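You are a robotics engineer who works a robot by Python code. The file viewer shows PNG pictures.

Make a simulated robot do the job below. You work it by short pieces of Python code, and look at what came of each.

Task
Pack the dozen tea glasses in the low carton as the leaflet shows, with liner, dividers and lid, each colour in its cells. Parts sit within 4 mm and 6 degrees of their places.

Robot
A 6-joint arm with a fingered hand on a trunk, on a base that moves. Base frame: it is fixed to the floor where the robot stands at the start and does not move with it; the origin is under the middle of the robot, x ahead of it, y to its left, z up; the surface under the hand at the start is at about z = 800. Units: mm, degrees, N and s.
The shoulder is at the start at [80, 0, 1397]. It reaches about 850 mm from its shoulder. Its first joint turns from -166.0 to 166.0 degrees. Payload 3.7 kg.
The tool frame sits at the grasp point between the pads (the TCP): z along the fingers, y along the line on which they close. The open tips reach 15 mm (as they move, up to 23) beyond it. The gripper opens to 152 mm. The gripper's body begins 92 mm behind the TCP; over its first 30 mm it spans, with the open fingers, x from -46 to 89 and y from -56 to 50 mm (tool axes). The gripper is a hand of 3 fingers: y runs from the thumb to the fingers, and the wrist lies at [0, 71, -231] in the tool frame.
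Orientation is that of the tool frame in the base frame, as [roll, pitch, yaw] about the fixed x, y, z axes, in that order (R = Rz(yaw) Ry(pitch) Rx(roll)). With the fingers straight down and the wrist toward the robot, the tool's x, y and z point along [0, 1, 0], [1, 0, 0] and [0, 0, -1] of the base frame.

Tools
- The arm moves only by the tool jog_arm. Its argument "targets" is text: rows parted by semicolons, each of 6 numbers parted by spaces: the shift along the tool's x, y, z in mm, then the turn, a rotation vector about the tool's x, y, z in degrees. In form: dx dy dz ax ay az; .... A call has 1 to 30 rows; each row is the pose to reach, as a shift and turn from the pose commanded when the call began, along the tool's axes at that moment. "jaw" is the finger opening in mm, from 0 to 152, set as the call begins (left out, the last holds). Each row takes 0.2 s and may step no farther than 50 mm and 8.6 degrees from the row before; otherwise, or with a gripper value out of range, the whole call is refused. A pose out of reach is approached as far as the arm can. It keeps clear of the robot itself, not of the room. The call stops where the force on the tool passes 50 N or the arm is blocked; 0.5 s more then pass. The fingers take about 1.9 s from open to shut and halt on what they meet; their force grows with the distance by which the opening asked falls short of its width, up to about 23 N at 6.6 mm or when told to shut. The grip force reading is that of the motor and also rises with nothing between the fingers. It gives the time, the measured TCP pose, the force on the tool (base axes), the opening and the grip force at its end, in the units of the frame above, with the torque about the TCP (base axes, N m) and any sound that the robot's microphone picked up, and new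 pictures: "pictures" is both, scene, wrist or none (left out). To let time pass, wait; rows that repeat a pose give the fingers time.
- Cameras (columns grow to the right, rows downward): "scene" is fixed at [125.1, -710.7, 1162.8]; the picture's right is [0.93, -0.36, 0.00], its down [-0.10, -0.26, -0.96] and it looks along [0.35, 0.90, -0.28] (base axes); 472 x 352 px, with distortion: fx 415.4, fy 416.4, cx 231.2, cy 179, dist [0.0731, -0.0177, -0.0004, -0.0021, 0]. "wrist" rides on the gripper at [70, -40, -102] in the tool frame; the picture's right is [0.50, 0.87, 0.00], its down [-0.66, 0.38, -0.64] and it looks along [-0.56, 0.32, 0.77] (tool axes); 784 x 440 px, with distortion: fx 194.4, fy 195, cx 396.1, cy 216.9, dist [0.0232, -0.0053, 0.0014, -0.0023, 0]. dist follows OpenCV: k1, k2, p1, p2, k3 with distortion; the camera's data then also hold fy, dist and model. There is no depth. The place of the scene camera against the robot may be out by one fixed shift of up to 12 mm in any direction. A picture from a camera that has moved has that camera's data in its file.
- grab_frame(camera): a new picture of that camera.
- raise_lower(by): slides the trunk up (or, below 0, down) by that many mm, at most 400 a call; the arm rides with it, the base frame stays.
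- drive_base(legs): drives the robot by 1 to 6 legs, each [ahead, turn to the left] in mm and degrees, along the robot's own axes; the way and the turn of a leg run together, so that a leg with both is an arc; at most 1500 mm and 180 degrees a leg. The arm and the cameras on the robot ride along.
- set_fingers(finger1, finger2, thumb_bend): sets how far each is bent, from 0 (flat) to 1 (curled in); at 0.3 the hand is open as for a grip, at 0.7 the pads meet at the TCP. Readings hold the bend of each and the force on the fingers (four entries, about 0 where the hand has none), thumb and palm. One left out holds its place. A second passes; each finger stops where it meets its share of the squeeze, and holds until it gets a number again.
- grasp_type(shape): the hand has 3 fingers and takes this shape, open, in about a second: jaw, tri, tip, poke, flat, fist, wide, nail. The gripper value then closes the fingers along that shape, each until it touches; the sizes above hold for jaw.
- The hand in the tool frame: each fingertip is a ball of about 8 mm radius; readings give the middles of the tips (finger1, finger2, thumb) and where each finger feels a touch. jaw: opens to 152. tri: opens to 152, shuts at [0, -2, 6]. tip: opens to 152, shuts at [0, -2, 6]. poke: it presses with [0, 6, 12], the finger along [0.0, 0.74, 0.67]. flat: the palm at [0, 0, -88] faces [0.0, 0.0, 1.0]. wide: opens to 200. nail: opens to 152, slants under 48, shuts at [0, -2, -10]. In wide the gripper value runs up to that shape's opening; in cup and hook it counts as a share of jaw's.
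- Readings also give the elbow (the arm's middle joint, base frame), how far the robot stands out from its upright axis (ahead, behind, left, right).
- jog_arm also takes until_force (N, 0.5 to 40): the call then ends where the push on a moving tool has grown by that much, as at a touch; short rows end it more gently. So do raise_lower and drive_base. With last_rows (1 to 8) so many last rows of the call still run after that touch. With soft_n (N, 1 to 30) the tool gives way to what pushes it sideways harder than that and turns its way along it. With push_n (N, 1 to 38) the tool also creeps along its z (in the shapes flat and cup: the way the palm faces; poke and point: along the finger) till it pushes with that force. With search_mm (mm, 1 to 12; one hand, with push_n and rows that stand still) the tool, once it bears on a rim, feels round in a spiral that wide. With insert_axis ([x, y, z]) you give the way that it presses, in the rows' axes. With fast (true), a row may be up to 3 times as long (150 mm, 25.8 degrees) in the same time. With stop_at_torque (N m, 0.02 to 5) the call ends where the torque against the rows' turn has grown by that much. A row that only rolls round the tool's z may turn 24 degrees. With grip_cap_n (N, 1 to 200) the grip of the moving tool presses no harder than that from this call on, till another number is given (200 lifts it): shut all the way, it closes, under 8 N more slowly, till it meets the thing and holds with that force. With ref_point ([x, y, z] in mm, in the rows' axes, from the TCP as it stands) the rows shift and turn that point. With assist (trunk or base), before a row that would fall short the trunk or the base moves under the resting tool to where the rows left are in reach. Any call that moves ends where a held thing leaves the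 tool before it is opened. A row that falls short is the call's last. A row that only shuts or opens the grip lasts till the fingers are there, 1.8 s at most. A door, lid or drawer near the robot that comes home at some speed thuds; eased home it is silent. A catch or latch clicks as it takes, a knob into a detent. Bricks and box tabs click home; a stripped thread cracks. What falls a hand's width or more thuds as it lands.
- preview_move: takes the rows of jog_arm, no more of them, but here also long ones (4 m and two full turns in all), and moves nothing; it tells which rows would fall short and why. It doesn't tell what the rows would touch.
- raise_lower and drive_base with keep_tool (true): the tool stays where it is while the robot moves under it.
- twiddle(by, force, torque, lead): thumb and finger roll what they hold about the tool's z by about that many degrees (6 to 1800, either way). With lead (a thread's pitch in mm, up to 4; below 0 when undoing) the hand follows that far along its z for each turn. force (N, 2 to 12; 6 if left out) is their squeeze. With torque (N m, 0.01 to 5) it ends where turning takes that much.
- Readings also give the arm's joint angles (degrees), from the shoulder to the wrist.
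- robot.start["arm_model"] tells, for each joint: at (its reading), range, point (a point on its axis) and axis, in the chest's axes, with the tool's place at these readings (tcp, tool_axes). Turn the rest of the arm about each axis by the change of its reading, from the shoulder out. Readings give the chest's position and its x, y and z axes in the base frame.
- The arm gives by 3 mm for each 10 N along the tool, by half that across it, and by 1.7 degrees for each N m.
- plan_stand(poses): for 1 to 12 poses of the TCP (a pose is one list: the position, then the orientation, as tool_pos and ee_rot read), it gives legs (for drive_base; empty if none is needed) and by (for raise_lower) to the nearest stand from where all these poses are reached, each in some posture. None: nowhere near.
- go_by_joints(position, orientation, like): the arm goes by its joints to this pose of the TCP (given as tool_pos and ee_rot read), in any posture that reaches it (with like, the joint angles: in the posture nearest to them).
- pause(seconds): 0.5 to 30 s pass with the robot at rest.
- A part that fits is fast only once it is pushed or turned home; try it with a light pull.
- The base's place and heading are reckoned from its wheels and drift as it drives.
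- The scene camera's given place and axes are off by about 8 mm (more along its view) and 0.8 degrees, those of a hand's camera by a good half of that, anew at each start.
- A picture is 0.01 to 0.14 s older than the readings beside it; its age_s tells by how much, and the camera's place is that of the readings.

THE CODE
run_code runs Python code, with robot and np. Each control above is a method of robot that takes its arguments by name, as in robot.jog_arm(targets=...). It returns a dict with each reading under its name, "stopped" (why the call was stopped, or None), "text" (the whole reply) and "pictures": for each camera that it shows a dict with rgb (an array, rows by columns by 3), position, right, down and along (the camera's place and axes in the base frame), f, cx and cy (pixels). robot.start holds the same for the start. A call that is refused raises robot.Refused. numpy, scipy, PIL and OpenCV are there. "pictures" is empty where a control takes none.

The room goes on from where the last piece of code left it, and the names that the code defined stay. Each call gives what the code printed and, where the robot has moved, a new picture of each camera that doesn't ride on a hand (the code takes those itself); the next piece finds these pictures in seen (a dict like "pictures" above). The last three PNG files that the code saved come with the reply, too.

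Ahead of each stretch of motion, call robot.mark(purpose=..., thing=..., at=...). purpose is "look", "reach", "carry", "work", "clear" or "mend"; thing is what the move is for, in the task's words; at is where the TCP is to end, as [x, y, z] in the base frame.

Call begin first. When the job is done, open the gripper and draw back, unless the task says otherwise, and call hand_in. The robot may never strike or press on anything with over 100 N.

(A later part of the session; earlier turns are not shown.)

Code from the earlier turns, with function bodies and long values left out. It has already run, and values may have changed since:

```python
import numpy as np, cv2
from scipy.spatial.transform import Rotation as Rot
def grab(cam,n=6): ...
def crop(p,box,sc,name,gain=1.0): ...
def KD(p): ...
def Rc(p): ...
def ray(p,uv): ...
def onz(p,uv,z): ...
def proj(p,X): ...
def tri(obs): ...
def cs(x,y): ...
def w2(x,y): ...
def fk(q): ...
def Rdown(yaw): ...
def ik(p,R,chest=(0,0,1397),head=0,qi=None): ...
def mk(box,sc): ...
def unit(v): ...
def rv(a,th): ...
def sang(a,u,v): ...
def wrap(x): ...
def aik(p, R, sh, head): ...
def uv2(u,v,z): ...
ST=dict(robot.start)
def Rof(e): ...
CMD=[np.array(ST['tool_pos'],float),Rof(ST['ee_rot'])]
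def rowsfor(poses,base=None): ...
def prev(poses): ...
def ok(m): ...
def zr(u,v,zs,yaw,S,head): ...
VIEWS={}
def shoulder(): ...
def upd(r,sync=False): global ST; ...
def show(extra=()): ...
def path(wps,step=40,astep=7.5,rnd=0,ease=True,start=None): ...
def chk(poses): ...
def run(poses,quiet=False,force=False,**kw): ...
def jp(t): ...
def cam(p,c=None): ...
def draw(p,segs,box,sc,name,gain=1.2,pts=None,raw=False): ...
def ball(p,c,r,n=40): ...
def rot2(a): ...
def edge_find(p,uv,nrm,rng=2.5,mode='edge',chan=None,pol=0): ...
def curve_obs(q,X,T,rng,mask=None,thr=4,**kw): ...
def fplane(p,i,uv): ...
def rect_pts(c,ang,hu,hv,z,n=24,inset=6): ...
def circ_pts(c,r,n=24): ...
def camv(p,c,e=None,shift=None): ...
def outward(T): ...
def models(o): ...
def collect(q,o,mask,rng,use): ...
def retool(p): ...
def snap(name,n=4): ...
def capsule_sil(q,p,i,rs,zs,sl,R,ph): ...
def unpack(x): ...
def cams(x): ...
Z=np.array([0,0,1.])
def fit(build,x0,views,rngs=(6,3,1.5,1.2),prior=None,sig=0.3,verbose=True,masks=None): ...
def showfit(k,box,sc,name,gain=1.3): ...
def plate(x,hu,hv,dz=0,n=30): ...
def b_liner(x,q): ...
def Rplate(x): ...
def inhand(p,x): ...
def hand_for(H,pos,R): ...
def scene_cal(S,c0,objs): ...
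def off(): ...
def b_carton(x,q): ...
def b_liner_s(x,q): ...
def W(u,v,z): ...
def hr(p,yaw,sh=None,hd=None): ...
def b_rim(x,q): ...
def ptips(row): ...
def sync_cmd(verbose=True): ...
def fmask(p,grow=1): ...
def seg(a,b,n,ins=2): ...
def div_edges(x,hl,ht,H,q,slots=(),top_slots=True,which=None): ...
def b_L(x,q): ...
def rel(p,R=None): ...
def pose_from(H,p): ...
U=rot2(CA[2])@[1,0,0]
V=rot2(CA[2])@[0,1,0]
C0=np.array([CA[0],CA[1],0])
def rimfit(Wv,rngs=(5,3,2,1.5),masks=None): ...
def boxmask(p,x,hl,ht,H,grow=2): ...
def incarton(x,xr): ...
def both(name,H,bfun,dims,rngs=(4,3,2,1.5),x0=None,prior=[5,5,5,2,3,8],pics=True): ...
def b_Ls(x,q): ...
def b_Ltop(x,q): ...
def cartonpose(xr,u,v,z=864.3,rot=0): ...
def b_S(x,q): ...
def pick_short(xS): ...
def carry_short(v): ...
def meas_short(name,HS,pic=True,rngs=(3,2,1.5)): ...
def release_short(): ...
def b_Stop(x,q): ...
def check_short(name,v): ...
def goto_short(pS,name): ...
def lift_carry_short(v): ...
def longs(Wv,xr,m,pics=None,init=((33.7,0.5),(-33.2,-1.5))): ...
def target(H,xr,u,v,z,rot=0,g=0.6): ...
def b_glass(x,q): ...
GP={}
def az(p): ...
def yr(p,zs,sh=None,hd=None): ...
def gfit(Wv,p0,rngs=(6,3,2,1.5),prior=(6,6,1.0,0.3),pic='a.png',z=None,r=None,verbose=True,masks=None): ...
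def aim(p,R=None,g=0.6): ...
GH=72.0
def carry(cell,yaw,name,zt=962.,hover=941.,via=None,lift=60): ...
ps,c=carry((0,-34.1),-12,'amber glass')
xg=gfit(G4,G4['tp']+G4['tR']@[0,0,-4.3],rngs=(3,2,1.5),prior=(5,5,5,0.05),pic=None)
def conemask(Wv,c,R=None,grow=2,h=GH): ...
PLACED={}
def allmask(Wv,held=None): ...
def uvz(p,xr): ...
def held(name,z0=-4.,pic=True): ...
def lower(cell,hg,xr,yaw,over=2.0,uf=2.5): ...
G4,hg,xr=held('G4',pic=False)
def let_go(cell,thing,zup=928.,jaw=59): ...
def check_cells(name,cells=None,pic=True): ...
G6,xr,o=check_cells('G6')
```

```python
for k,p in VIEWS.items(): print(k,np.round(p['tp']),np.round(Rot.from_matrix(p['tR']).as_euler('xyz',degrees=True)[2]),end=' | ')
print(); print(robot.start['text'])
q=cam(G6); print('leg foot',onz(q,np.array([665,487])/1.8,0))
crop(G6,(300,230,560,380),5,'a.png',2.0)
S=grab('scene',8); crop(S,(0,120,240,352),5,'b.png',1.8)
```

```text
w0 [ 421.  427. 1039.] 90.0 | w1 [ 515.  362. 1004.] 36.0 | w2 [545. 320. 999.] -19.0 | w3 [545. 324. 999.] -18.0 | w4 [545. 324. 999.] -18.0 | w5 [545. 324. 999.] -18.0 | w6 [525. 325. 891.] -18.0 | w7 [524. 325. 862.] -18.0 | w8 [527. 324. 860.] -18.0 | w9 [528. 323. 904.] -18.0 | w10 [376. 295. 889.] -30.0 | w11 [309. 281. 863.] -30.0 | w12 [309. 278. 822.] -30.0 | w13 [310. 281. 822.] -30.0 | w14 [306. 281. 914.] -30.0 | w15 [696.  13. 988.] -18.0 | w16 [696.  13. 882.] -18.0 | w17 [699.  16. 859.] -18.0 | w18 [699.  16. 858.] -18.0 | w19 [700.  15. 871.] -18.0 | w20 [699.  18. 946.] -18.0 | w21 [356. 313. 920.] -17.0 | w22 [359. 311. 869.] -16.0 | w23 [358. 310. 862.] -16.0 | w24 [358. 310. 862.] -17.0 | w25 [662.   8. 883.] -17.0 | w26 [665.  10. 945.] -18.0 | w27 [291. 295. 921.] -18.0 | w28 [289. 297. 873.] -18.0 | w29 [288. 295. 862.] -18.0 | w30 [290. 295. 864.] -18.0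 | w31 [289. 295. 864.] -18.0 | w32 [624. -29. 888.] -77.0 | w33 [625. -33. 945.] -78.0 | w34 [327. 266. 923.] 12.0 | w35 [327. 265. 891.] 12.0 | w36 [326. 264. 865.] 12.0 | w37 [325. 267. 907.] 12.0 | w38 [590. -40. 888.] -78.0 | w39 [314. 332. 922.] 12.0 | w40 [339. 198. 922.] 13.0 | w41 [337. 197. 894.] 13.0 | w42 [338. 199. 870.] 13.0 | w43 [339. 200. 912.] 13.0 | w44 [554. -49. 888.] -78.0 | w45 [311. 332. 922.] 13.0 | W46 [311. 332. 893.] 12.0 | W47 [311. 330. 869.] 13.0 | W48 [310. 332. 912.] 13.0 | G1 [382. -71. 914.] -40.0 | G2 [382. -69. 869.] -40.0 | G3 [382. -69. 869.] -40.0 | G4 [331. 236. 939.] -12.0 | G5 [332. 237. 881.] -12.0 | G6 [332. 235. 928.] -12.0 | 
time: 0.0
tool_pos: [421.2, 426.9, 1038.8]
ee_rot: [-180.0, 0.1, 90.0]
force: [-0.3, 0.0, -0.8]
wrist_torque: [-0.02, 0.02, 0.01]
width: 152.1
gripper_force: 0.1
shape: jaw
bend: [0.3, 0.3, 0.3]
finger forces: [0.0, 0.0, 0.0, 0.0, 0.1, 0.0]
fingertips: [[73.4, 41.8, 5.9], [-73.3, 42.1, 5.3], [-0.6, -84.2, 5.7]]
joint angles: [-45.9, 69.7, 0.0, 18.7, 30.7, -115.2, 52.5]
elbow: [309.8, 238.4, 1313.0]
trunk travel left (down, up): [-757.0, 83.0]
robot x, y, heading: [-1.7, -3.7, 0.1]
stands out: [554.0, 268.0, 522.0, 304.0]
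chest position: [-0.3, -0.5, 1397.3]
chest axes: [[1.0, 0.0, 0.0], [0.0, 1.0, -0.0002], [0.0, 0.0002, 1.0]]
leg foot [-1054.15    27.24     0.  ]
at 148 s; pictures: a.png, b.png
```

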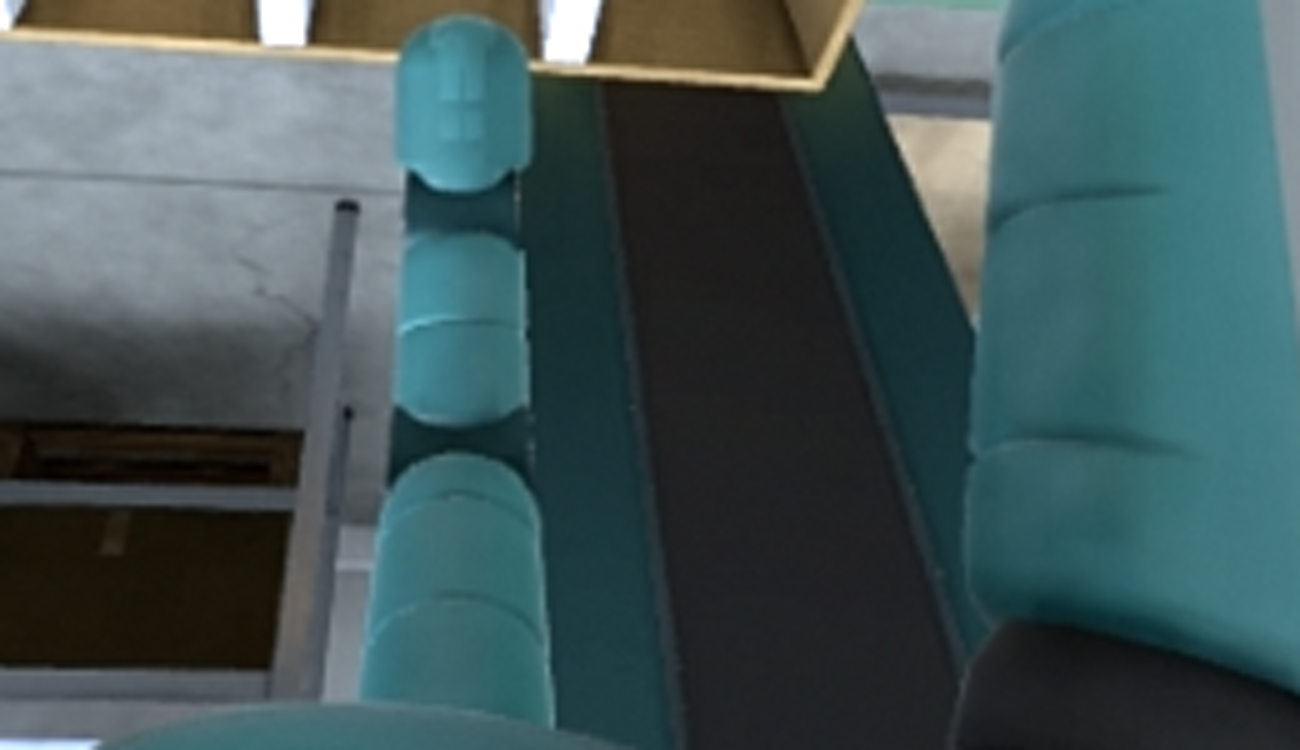

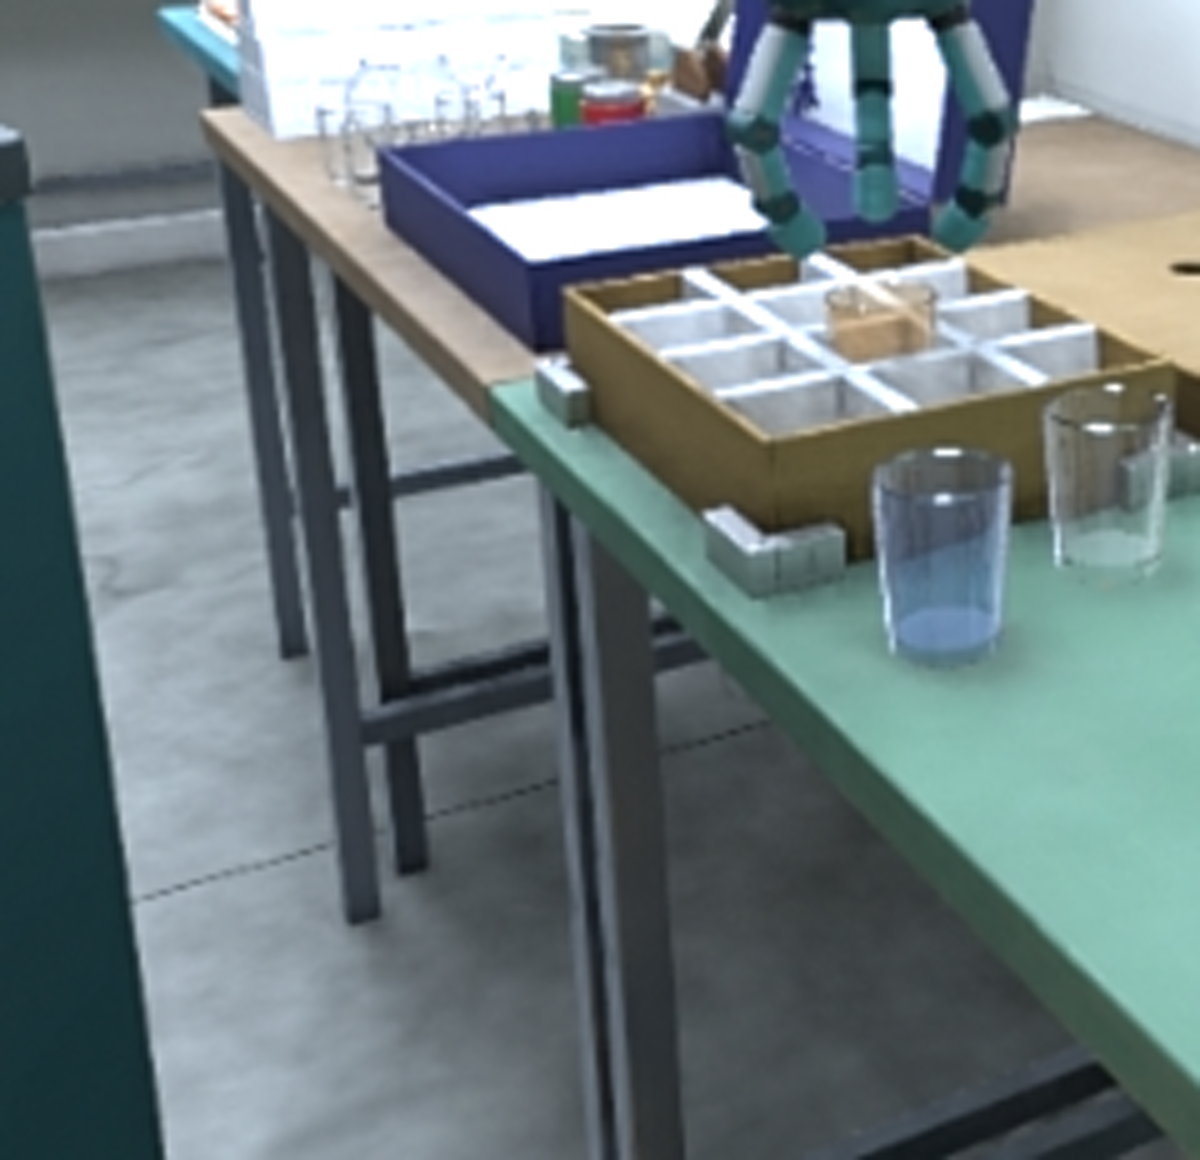

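```python
qs=cam(S)
print('table corner',onz(qs,np.array([492/5,120+388/5]),801), 'edge',onz(qs,np.array([1200/5,120+1078/5]),801))
def base_segs(x,y,h,z=(20,250)):
    R=rot2(h); out=[]
    for zz in z:
        a=np.linspace(0,2*np.pi,120); out.append(np.array([x,y,zz])+(R@np.c_[268*np.cos(a),268*np.sin(a),0*a].T).T)
    t=np.linspace(-1,1,30); out.append(np.array([x,y,100])+(R@np.vstack([np.c_[268*t,304+0*t,0*t],np.c_[268*t,-304+0*t,0*t],np.c_[268+0*t,304*t,0*t],np.c_[-268+0*t,304*t,0*t]]).T).T)
    return out
draw(VIEWS['w0'],base_segs(0,0,0),(0,0,784,440),1.8,'a.png',1.8)
draw(VIEWS['w27'],base_segs(47.7,7,25.4),(0,0,784,440),1.8,'b.png',1.8)
draw(VIEWS['G1'],base_segs(47.7,7,25.4),(0,0,784,440),1.8,'c.png',1.8)
```

```text
table corner [161.52 413.89 801.  ] edge [ 304.57 -251.    801.  ]
at 148 s; pictures: a.png, b.png, c.png
```

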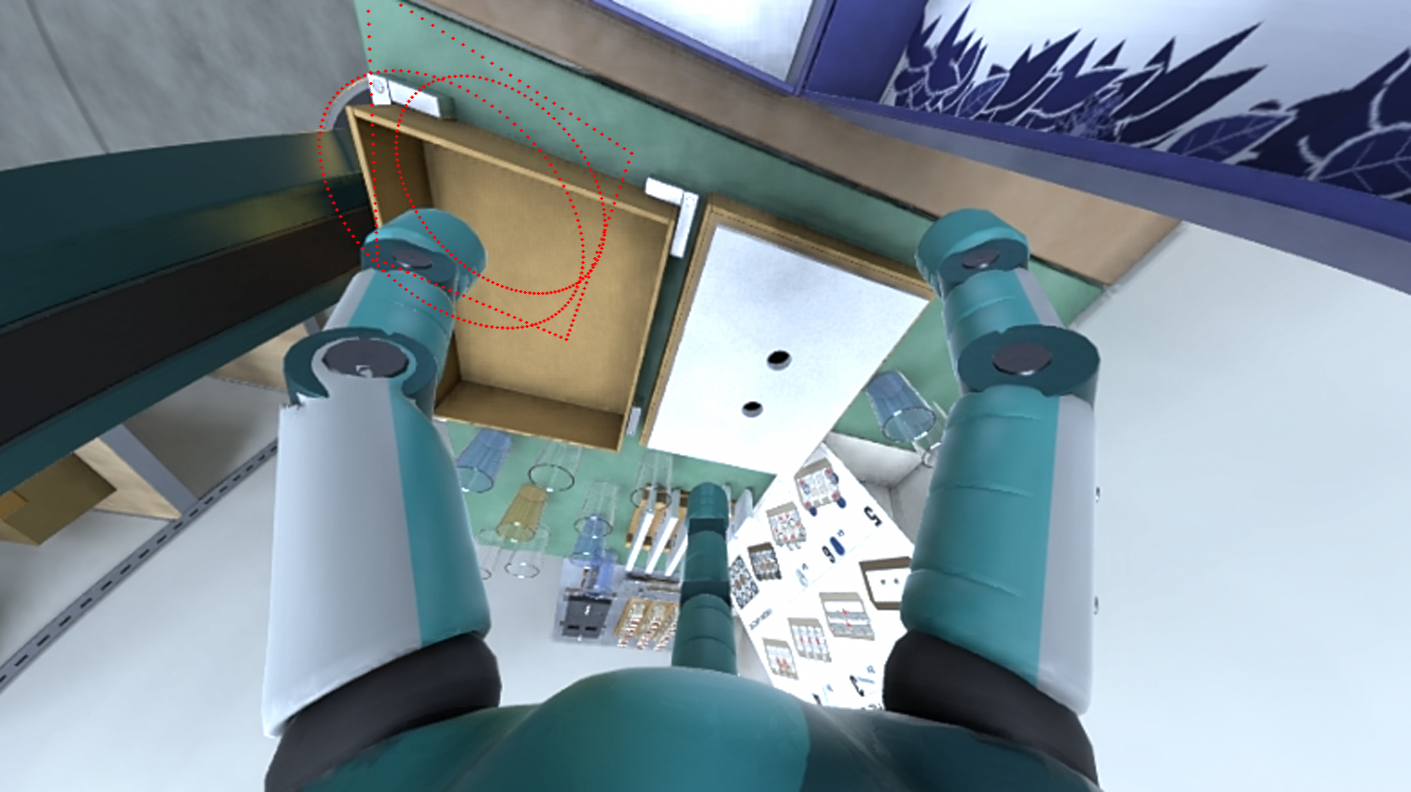

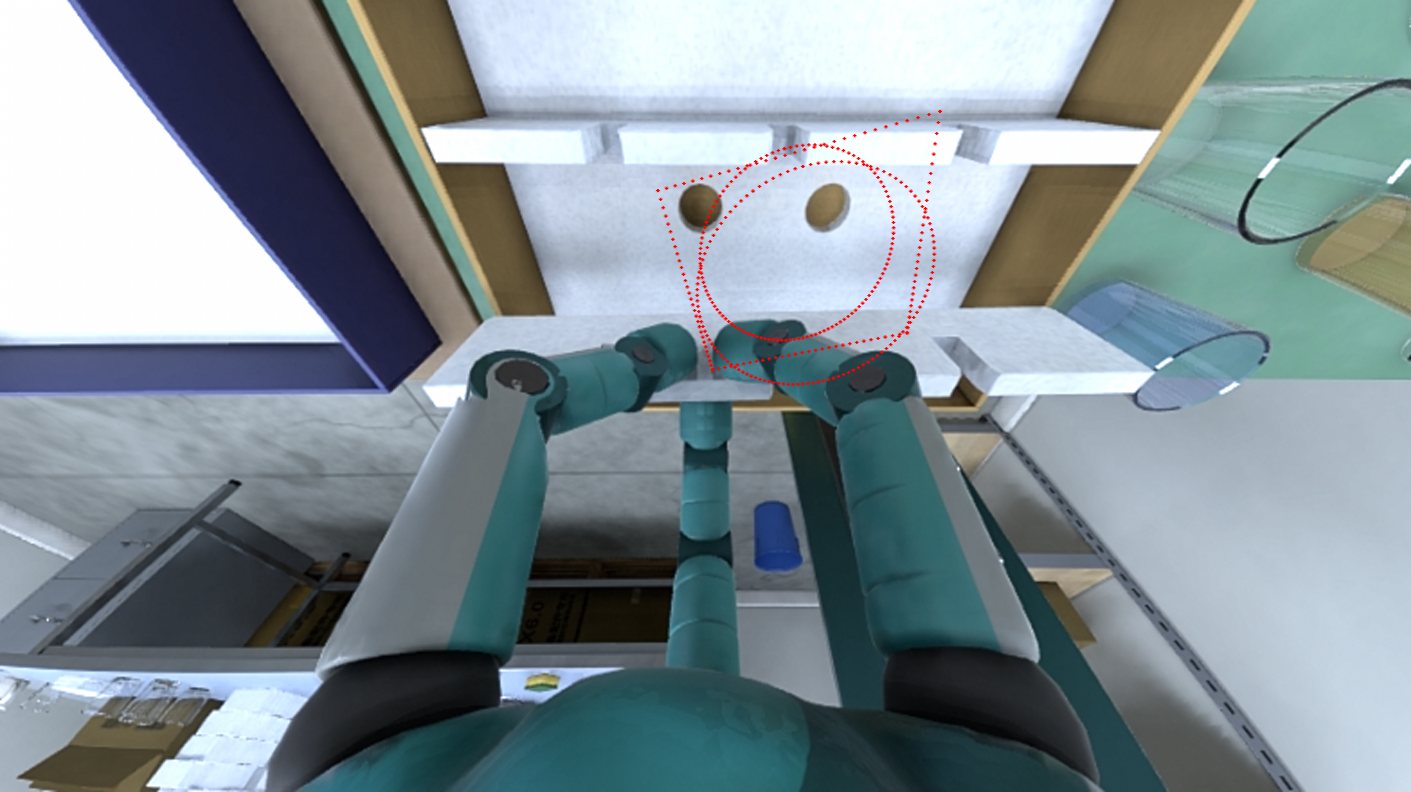

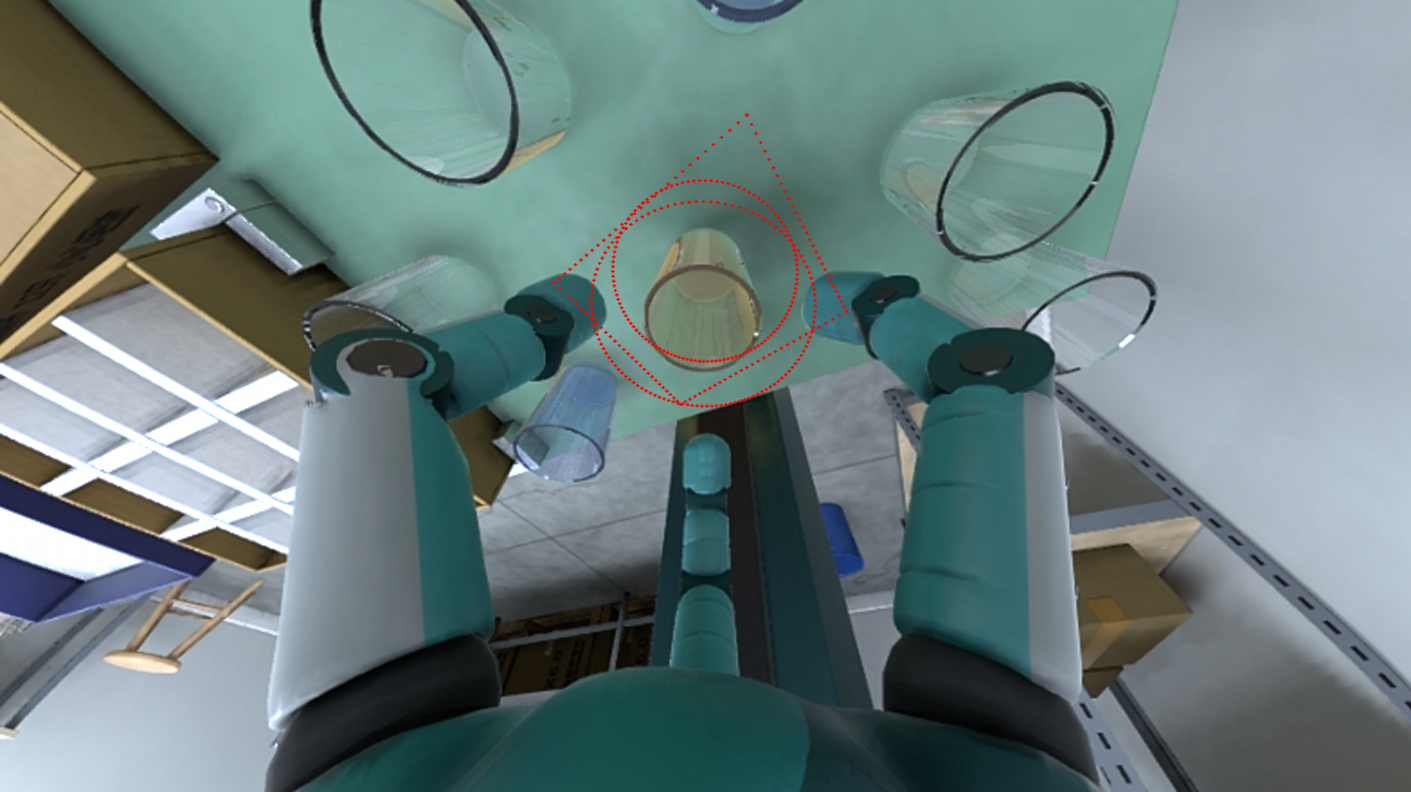

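```python
tc=np.array([161.5,413.9]); 
def hray(px):
    a=onz(qs,np.array([px[0]/5,120+px[1]/5]),600); o=np.array(qs['position'],float); d=(a-o)[:2]; return o[:2],d/np.linalg.norm(d)
for nm,pxs in (('left',[(575,540),(622,1150)]),('mid',[(590,560),(636,1150)]),('right',[(652,630),(683,1150)])):
    for px in pxs:
        o,d=hray(px); A=np.c_[d,-(U[:2]-V[:2])]; s,k=np.linalg.solve(A,tc-o); print(nm,px,'diag inset',round(k,1))
def base_clear(x,y,h,leg):
    R=rot2(h)[:2,:2]; L=(leg-[x,y])@R
    dround=np.hypot(*L.T).min()-268
    dw=np.hypot(np.maximum(abs(L[:,0])-100,0),np.maximum(L[:,1]-304,0)).min()
    return round(dround),round(dw),np.round(L[np.argmin(np.hypot(*L.T))])
for ins,w in ((25,45),(35,40)):
    t=np.linspace(0,1,10); 
    leg=np.array([tc+(ins+a*w)*U[:2]-(ins+b*w)*V[:2] for a in t for b in t])
    for dd in (0,60,80,100,120,140):
        print(ins,w,dd,base_clear(47.7+dd*0.9031,7+dd*0.4294,25.4,leg))
crop(S,(90,195,160,352),7,'a.png',2.2)
```

```text
left (575, 540) diag inset 28.8
left (622, 1150) diag inset 30.1
mid (590, 560) diag inset 34.3
mid (636, 1150) diag inset 36.3
right (652, 630) diag inset 57.8
right (683, 1150) diag inset 57.2
25 45 0 (108, 186, array([286., 245.]))
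25 45 60 (65, 126, array([226., 245.]))
25 45 80 (52, 106, array([206., 245.]))
25 45 100 (39, 86, array([186., 245.]))
25 45 120 (28, 66, array([166., 245.]))
25 45 140 (17, 46, array([146., 245.]))
35 40 0 (110, 194, array([294., 238.]))
35 40 60 (66, 134, array([234., 238.]))
35 40 80 (52, 114, array([214., 238.]))
35 40 100 (39, 94, array([194., 238.]))
35 40 120 (27, 74, array([174., 238.]))
35 40 140 (15, 54, array([154., 238.]))
at 148 s; pictures: a.png
```

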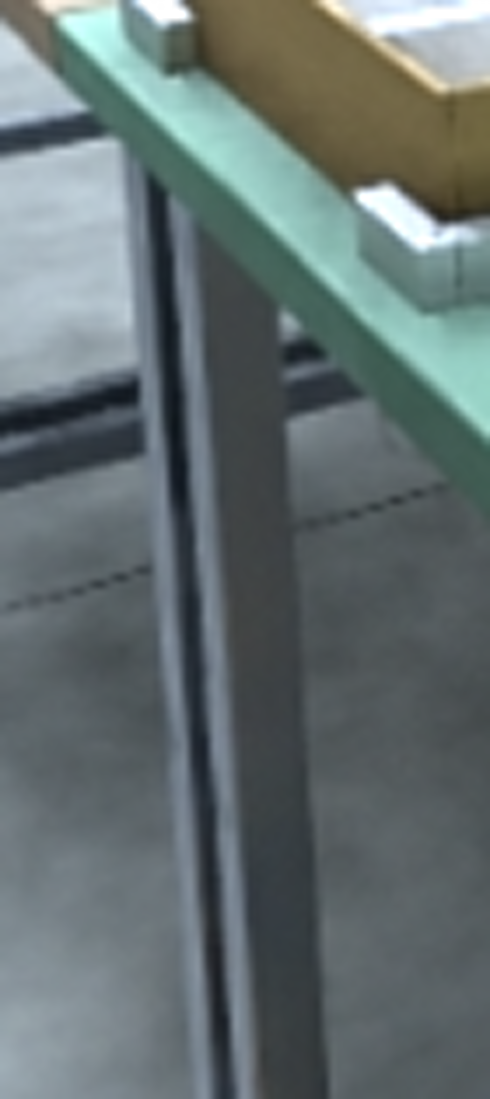

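```python
def toc(p): p=np.array(p,float); return np.round([(p[:2]-C0[:2])@U[:2],(p[:2]-C0[:2])@V[:2]],1)
for px in [(215,143),(260,156),(300,168)]: print('wall',toc(onz(qs,np.array(px,float),801)))
for k in ('blue4','amber2','clear6','clear2'): print(k,toc(GP[k]))
shF=np.array([123.25+120*0.9031,46.05+120*0.4294,1457.9])
for k in ('blue4','amber2','clear6','clear2'):
    print(k,[(y,hr(np.r_[GP[k][:2],870],y,shF,25.4)) for y in (-55,-50,-45,-40,-30,-20)])
for c in ((0,34.1),(68.2,102.3),(68.2,-102.3),(-68.2,102.3),(0,102.3),(68.2,34.1)):
    print(c,[(h,yr(W(c[0],c[1],0),(882,960),np.r_[shF[:2],h],25.4)) for h in (1380,1420,1458,1480)])
crop(VIEWS['w15'],(0,0,784,440),1.8,'a.png',1.2); crop(VIEWS['w2'],(0,0,784,440),1.8,'b.png',1.2)
```

```text
wall [510.1 654.9]
wall [526.8 343.3]
wall [533.8 123.8]
blue4 [388.9  19.3]
amber2 [442.3 117.3]
clear6 [460.4  -7.5]
clear2 [ 230.6 -201.9]
blue4 [(-55, None), (-50, (1310, 1470)), (-45, (1125, 1465)), (-40, (1100, 1465)), (-30, (1100, 1455)), (-20, (1100, 1445))]
amber2 [(-55, None), (-50, None), (-45, (1305, 1320)), (-40, (1100, 1315)), (-30, (1100, 1305)), (-20, (1100, 1285))]
clear6 [(-55, (1275, 1370)), (-50, (1100, 1370)), (-45, (1100, 1365)), (-40, (1100, 1360)), (-30, (1100, 1345)), (-20, (1100, 1325))]
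clear2 [(-55, (1210, 1480)), (-50, (1215, 1480)), (-45, (1225, 1480)), (-40, (1230, 1480)), (-30, (1255, 1480)), (-20, (1280, 1480))]
(0, 34.1) [(1380, (20, 33)), (1420, (18, 46)), (1458, (19, 57)), (1480, (16, 62))]
(68.2, 102.3) [(1380, (-13, 38)), (1420, (-15, 50)), (1458, (-16, 60)), (1480, (-17, 66))]
(68.2, -102.3) [(1380, None), (1420, (-1, 3)), (1458, (-1, 14)), (1480, (-2, 20))]
(-68.2, 102.3) [(1380, (10, 57)), (1420, (9, 70)), (1458, (8, 80)), (1480, (7, 86))]
(0, 102.3) [(1380, (-3, 45)), (1420, (-4, 58)), (1458, (-5, 68)), (1480, (-6, 74))]
(68.2, 34.1) [(1380, (-23, 24)), (1420, (-24, 37)), (1458, (-26, 47)), (1480, (-26, 53))]
at 148 s; pictures: a.png, b.png
```

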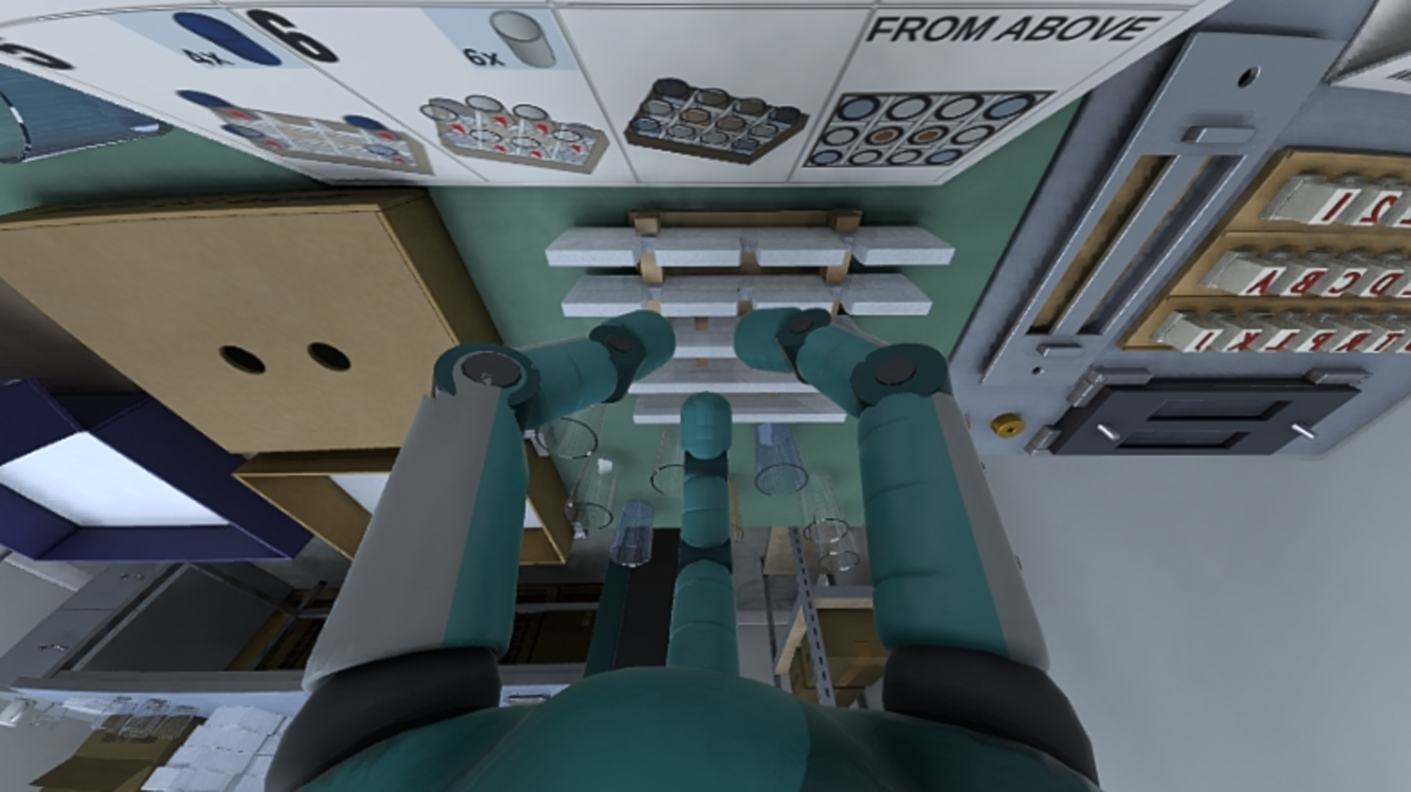

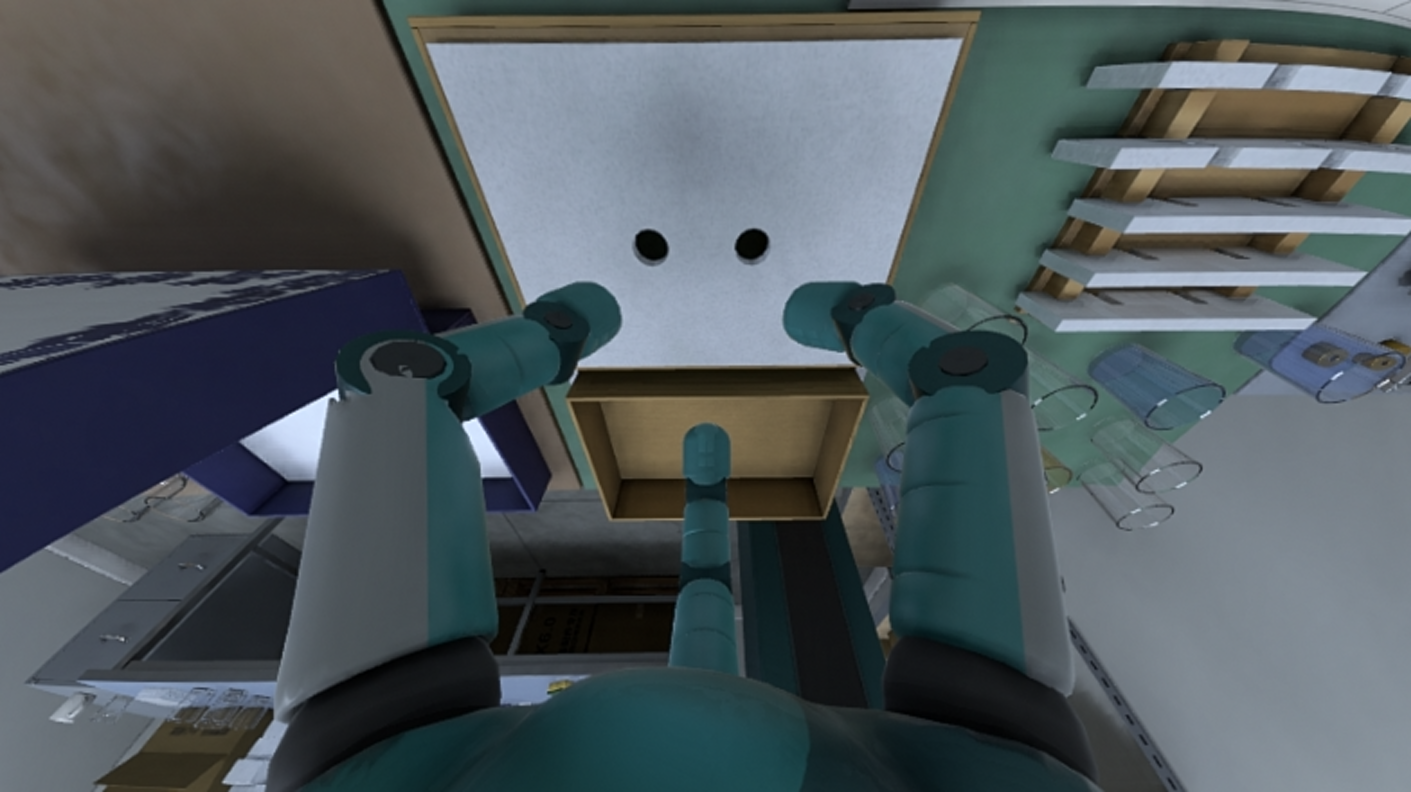

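```python
crop(S,(0,0,330,200),4.5,'a.png',1.2)
crop(VIEWS['w0'],(420,90,700,300),5,'b.png',1.0)
q0_=cam(VIEWS['w0'])
for px in [(1105,288),(1185,222),(1068,325)]: print(toc(onz(q0_,np.array(px)/1.8,801)))
crop(VIEWS['w1'],(0,0,784,440),1.8,'c.png',1.2)
```

```text
[528.6 184.3]
[536.  251.2]
[531.9 141.6]
at 148 s; pictures: a.png, b.png, c.png
```

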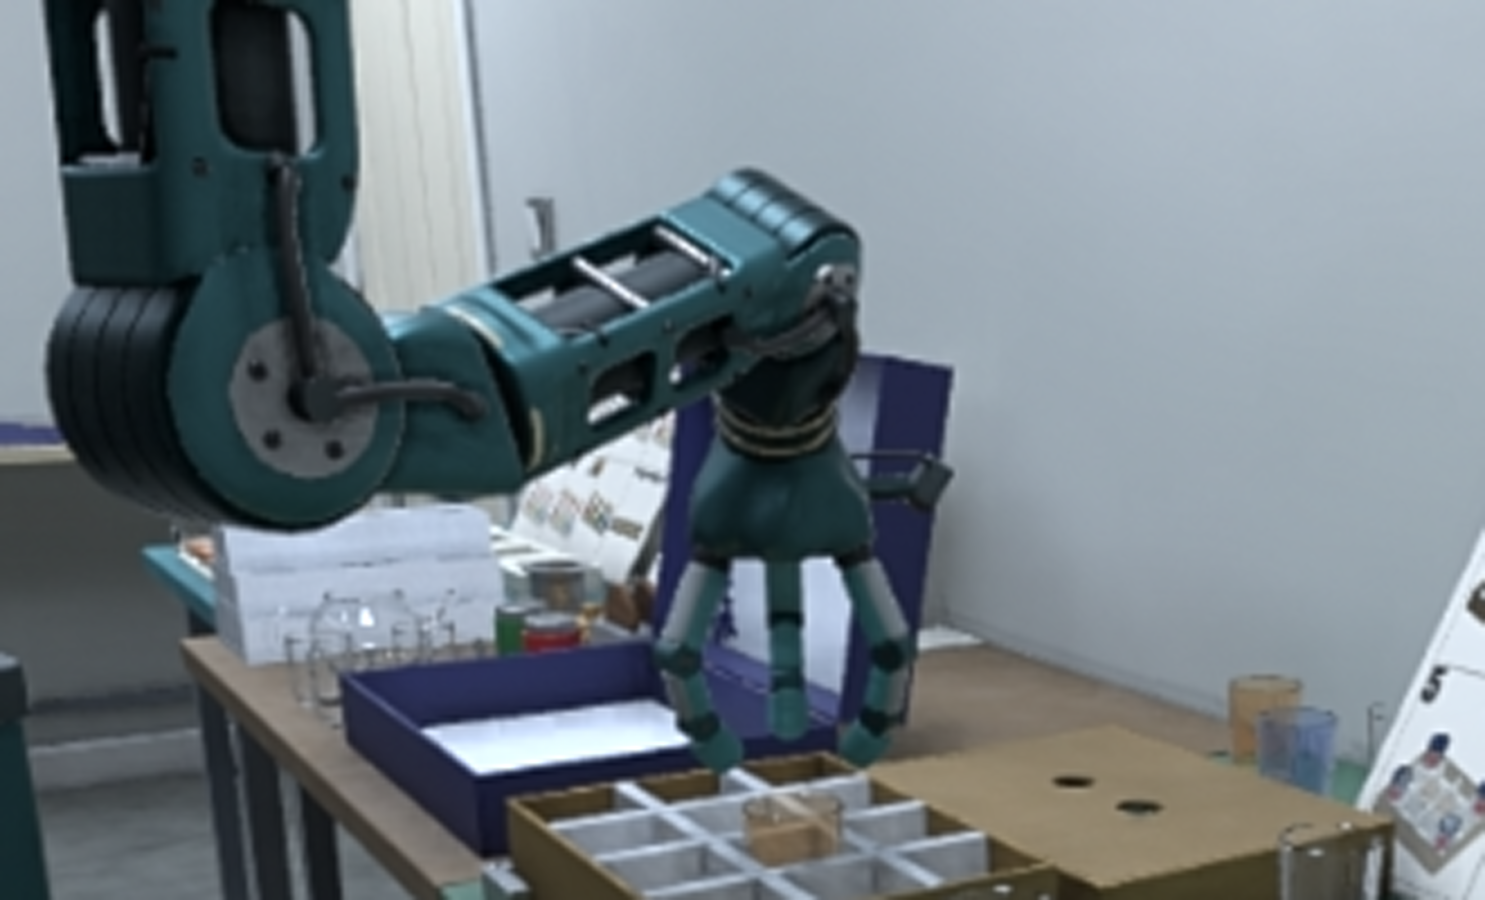

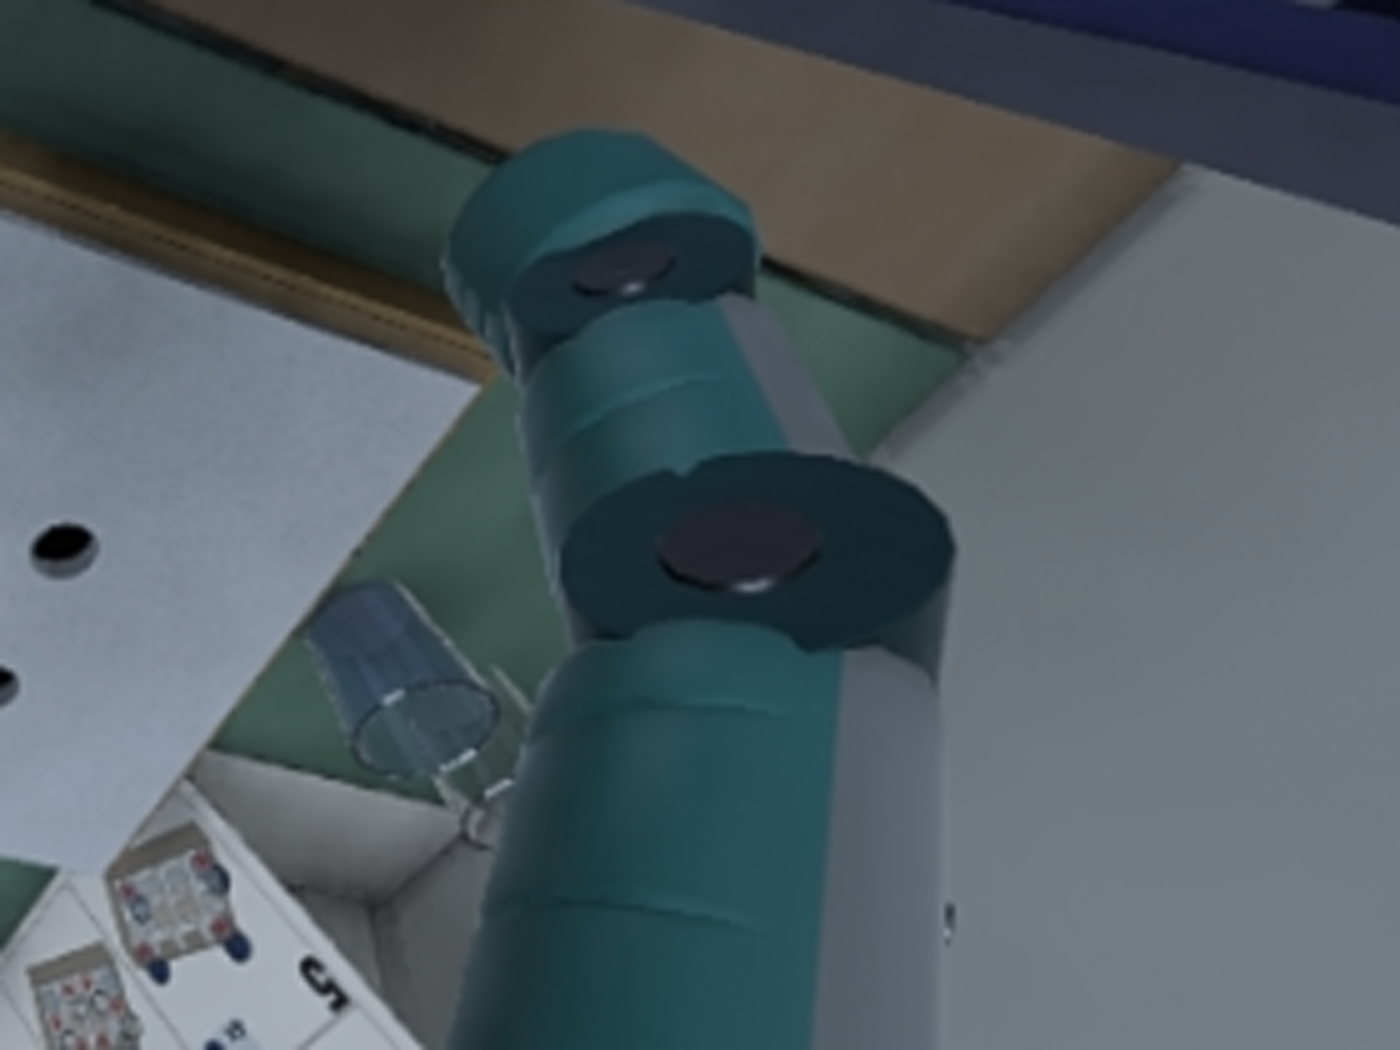

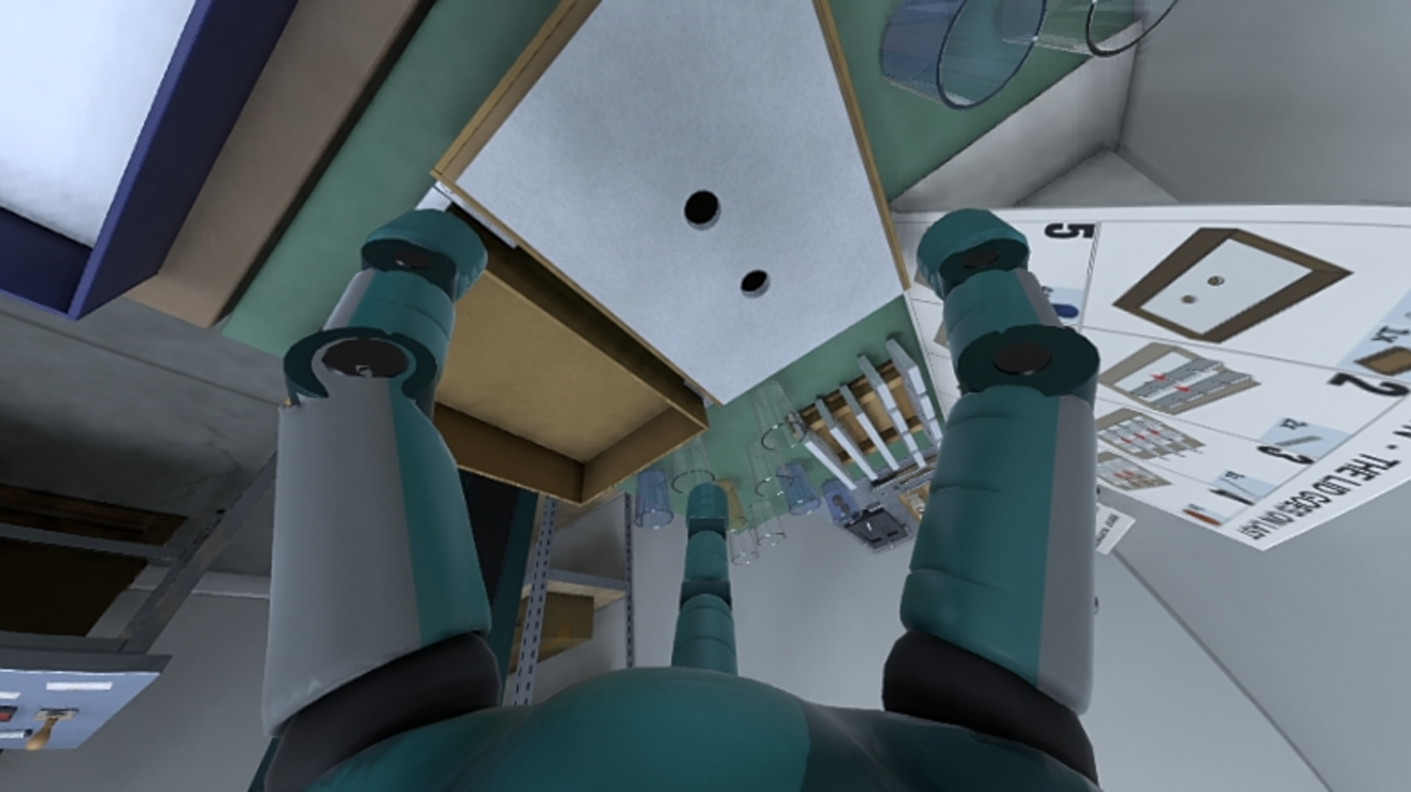

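```python
def prof(q,v0,v1,us):
    im=cv2.cvtColor(q['img'].astype(np.float32),cv2.COLOR_RGB2GRAY); out=[]
    for u in us:
        uv=proj(q,np.array([W(u,v,801) for v in np.linspace(v0,v1,20)])); out.append(cv2.remap(im,uv[:,0].astype(np.float32)[None],uv[:,1].astype(np.float32)[None],cv2.INTER_LINEAR).mean())
    return np.array(out)
us=np.arange(500,640,4.)
import matplotlib; matplotlib.use('Agg'); import matplotlib.pyplot as plt
plt.figure(figsize=(10,6))
plt.plot(us,prof(q0_,195,240,us),'.-',label='w0'); plt.plot(us,prof(qs,300,420,us),'.-',label='scene'); plt.plot(us,prof(qs,450,600,us),'.-',label='scene far'); plt.grid(); plt.legend(); plt.savefig('a.png'); plt.close()
print(toc(q0_['position']),q0_['position'][2],toc(qs['position']),qs['position'][2])
segs=[circ_pts(np.r_[GP[k][:2],873],25.6,48)[0] for k in ('blue4','amber2','clear6')]
draw(S,segs,(260,135,320,185),16,'b.png',1.3); draw(VIEWS['w1'],segs,(460,0,700,110),6,'c.png',1.3)
```

```text
Traceback (most recent call last):
  File "code99", line 7, in <module>
    import matplotlib; matplotlib.use('Agg'); import matplotlib.pyplot as plt
    ^^^^^^^^^^^^^^^^^
ModuleNotFoundError: No module named 'matplotlib'
at 148 s; pictures: none, as the robot has not moved
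```

```python
for u,a,b,c in zip(us,prof(q0_,195,240,us),prof(qs,300,420,us),prof(qs,450,600,us)): print(u,round(a),round(b),round(c))
print(toc(q0_['position']),q0_['position'][2],toc(qs['position']),qs['position'][2])
segs=[circ_pts(np.r_[GP[k][:2],873],25.6,48)[0] for k in ('blue4','amber2','clear6')]
draw(S,segs,(260,135,320,185),16,'b.png',1.3); draw(VIEWS['w1'],segs,(460,0,700,110),6,'c.png',1.3)
```

```text
500.0 85 95 86
504.0 82 94 85
508.0 79 93 83
512.0 77 92 82
516.0 75 91 81
520.0 73 90 80
524.0 70 91 81
528.0 65 93 86
532.0 71 98 91
536.0 79 102 96
540.0 84 106 100
544.0 98 110 104
548.0 104 112 106
552.0 108 113 107
556.0 108 111 108
560.0 108 110 108
564.0 108 109 108
568.0 108 109 109
572.0 108 109 111
576.0 109 109 113
580.0 109 110 115
584.0 109 111 117
588.0 109 111 118
592.0 109 111 119
596.0 110 110 119
600.0 110 109 120
604.0 110 108 120
608.0 110 107 120
612.0 110 107 121
616.0 110 107 121
620.0 110 107 121
624.0 111 108 122
628.0 111 108 122
632.0 111 109 122
636.0 111 110 122
[106.8 206.9] 1138.9567187937823 [-398.7 -904.7] 1157.1369631728637
at 148 s; pictures: b.png, c.png
```

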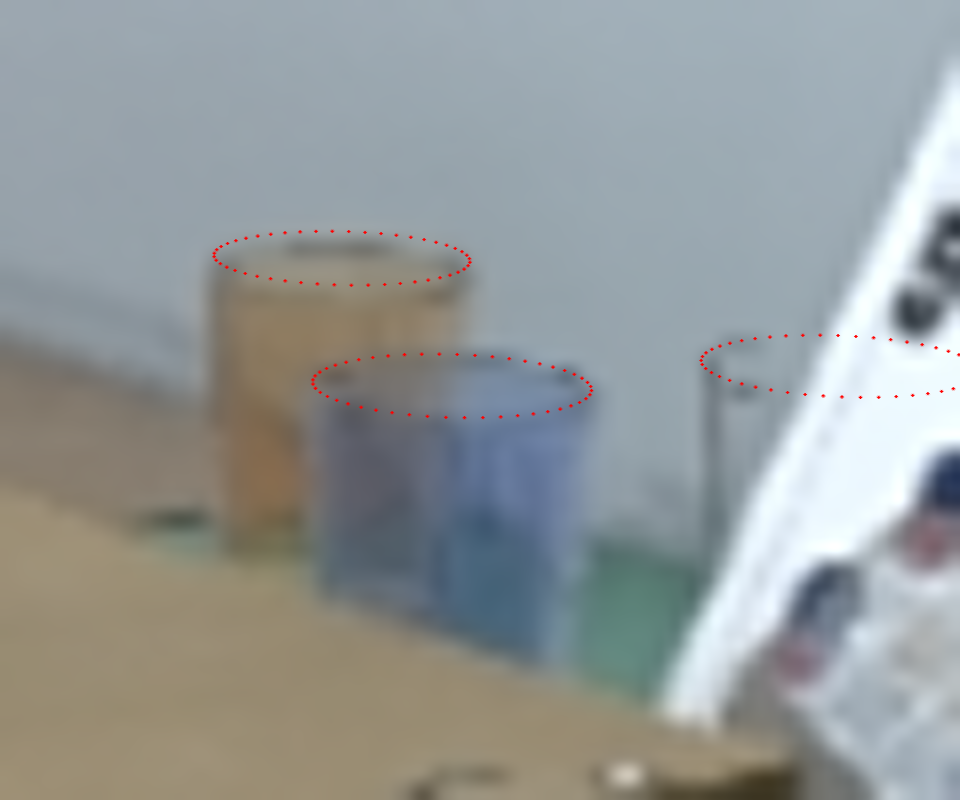

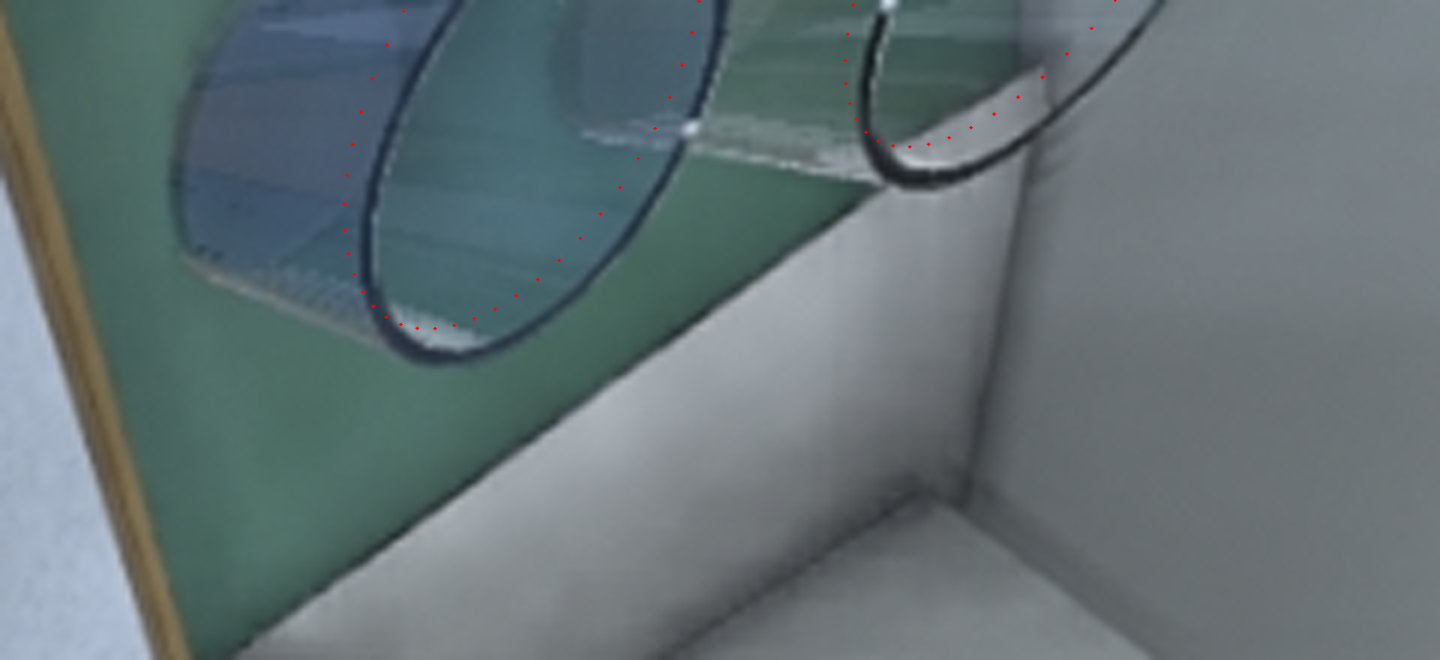

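```python
ca=np.radians(-30); er=np.array([np.cos(ca),np.sin(ca),0]); et=np.array([-np.sin(ca),np.cos(ca),0]); ez=np.array([0,0,1.])
cc=np.array([70,-40,-102.]); look=-0.64*er+0.77*ez; up=0.77*er+0.64*ez
def campts(d=24,h=12,w=13): return np.array([cc-look*a+up*b+et*c for a in (0,d) for b in (-h,h) for c in (-w,w)])
tp=np.array(ST['tool_pos']); tR=Rof(ST['ee_rot'])
CP=campts(); X=tp+CP@tR.T; segs=[np.linspace(X[i],X[j],8) for i in range(8) for j in range(i) if bin(i^j).count('1')==1]
draw(S,segs,(180,85,225,125),20,'a.png',2.0); crop(S,(180,85,225,125),20,'b.png',2.0)
print(np.round(CP))
```

```text
[[  55.  -47. -110.]
 [  68.  -24. -110.]
 [  72.  -56.  -94.]
 [  85.  -33.  -94.]
 [  69.  -54. -128.]
 [  82.  -32. -128.]
 [  85.  -64. -113.]
 [  98.  -41. -113.]]
at 148 s; pictures: a.png, b.png
```

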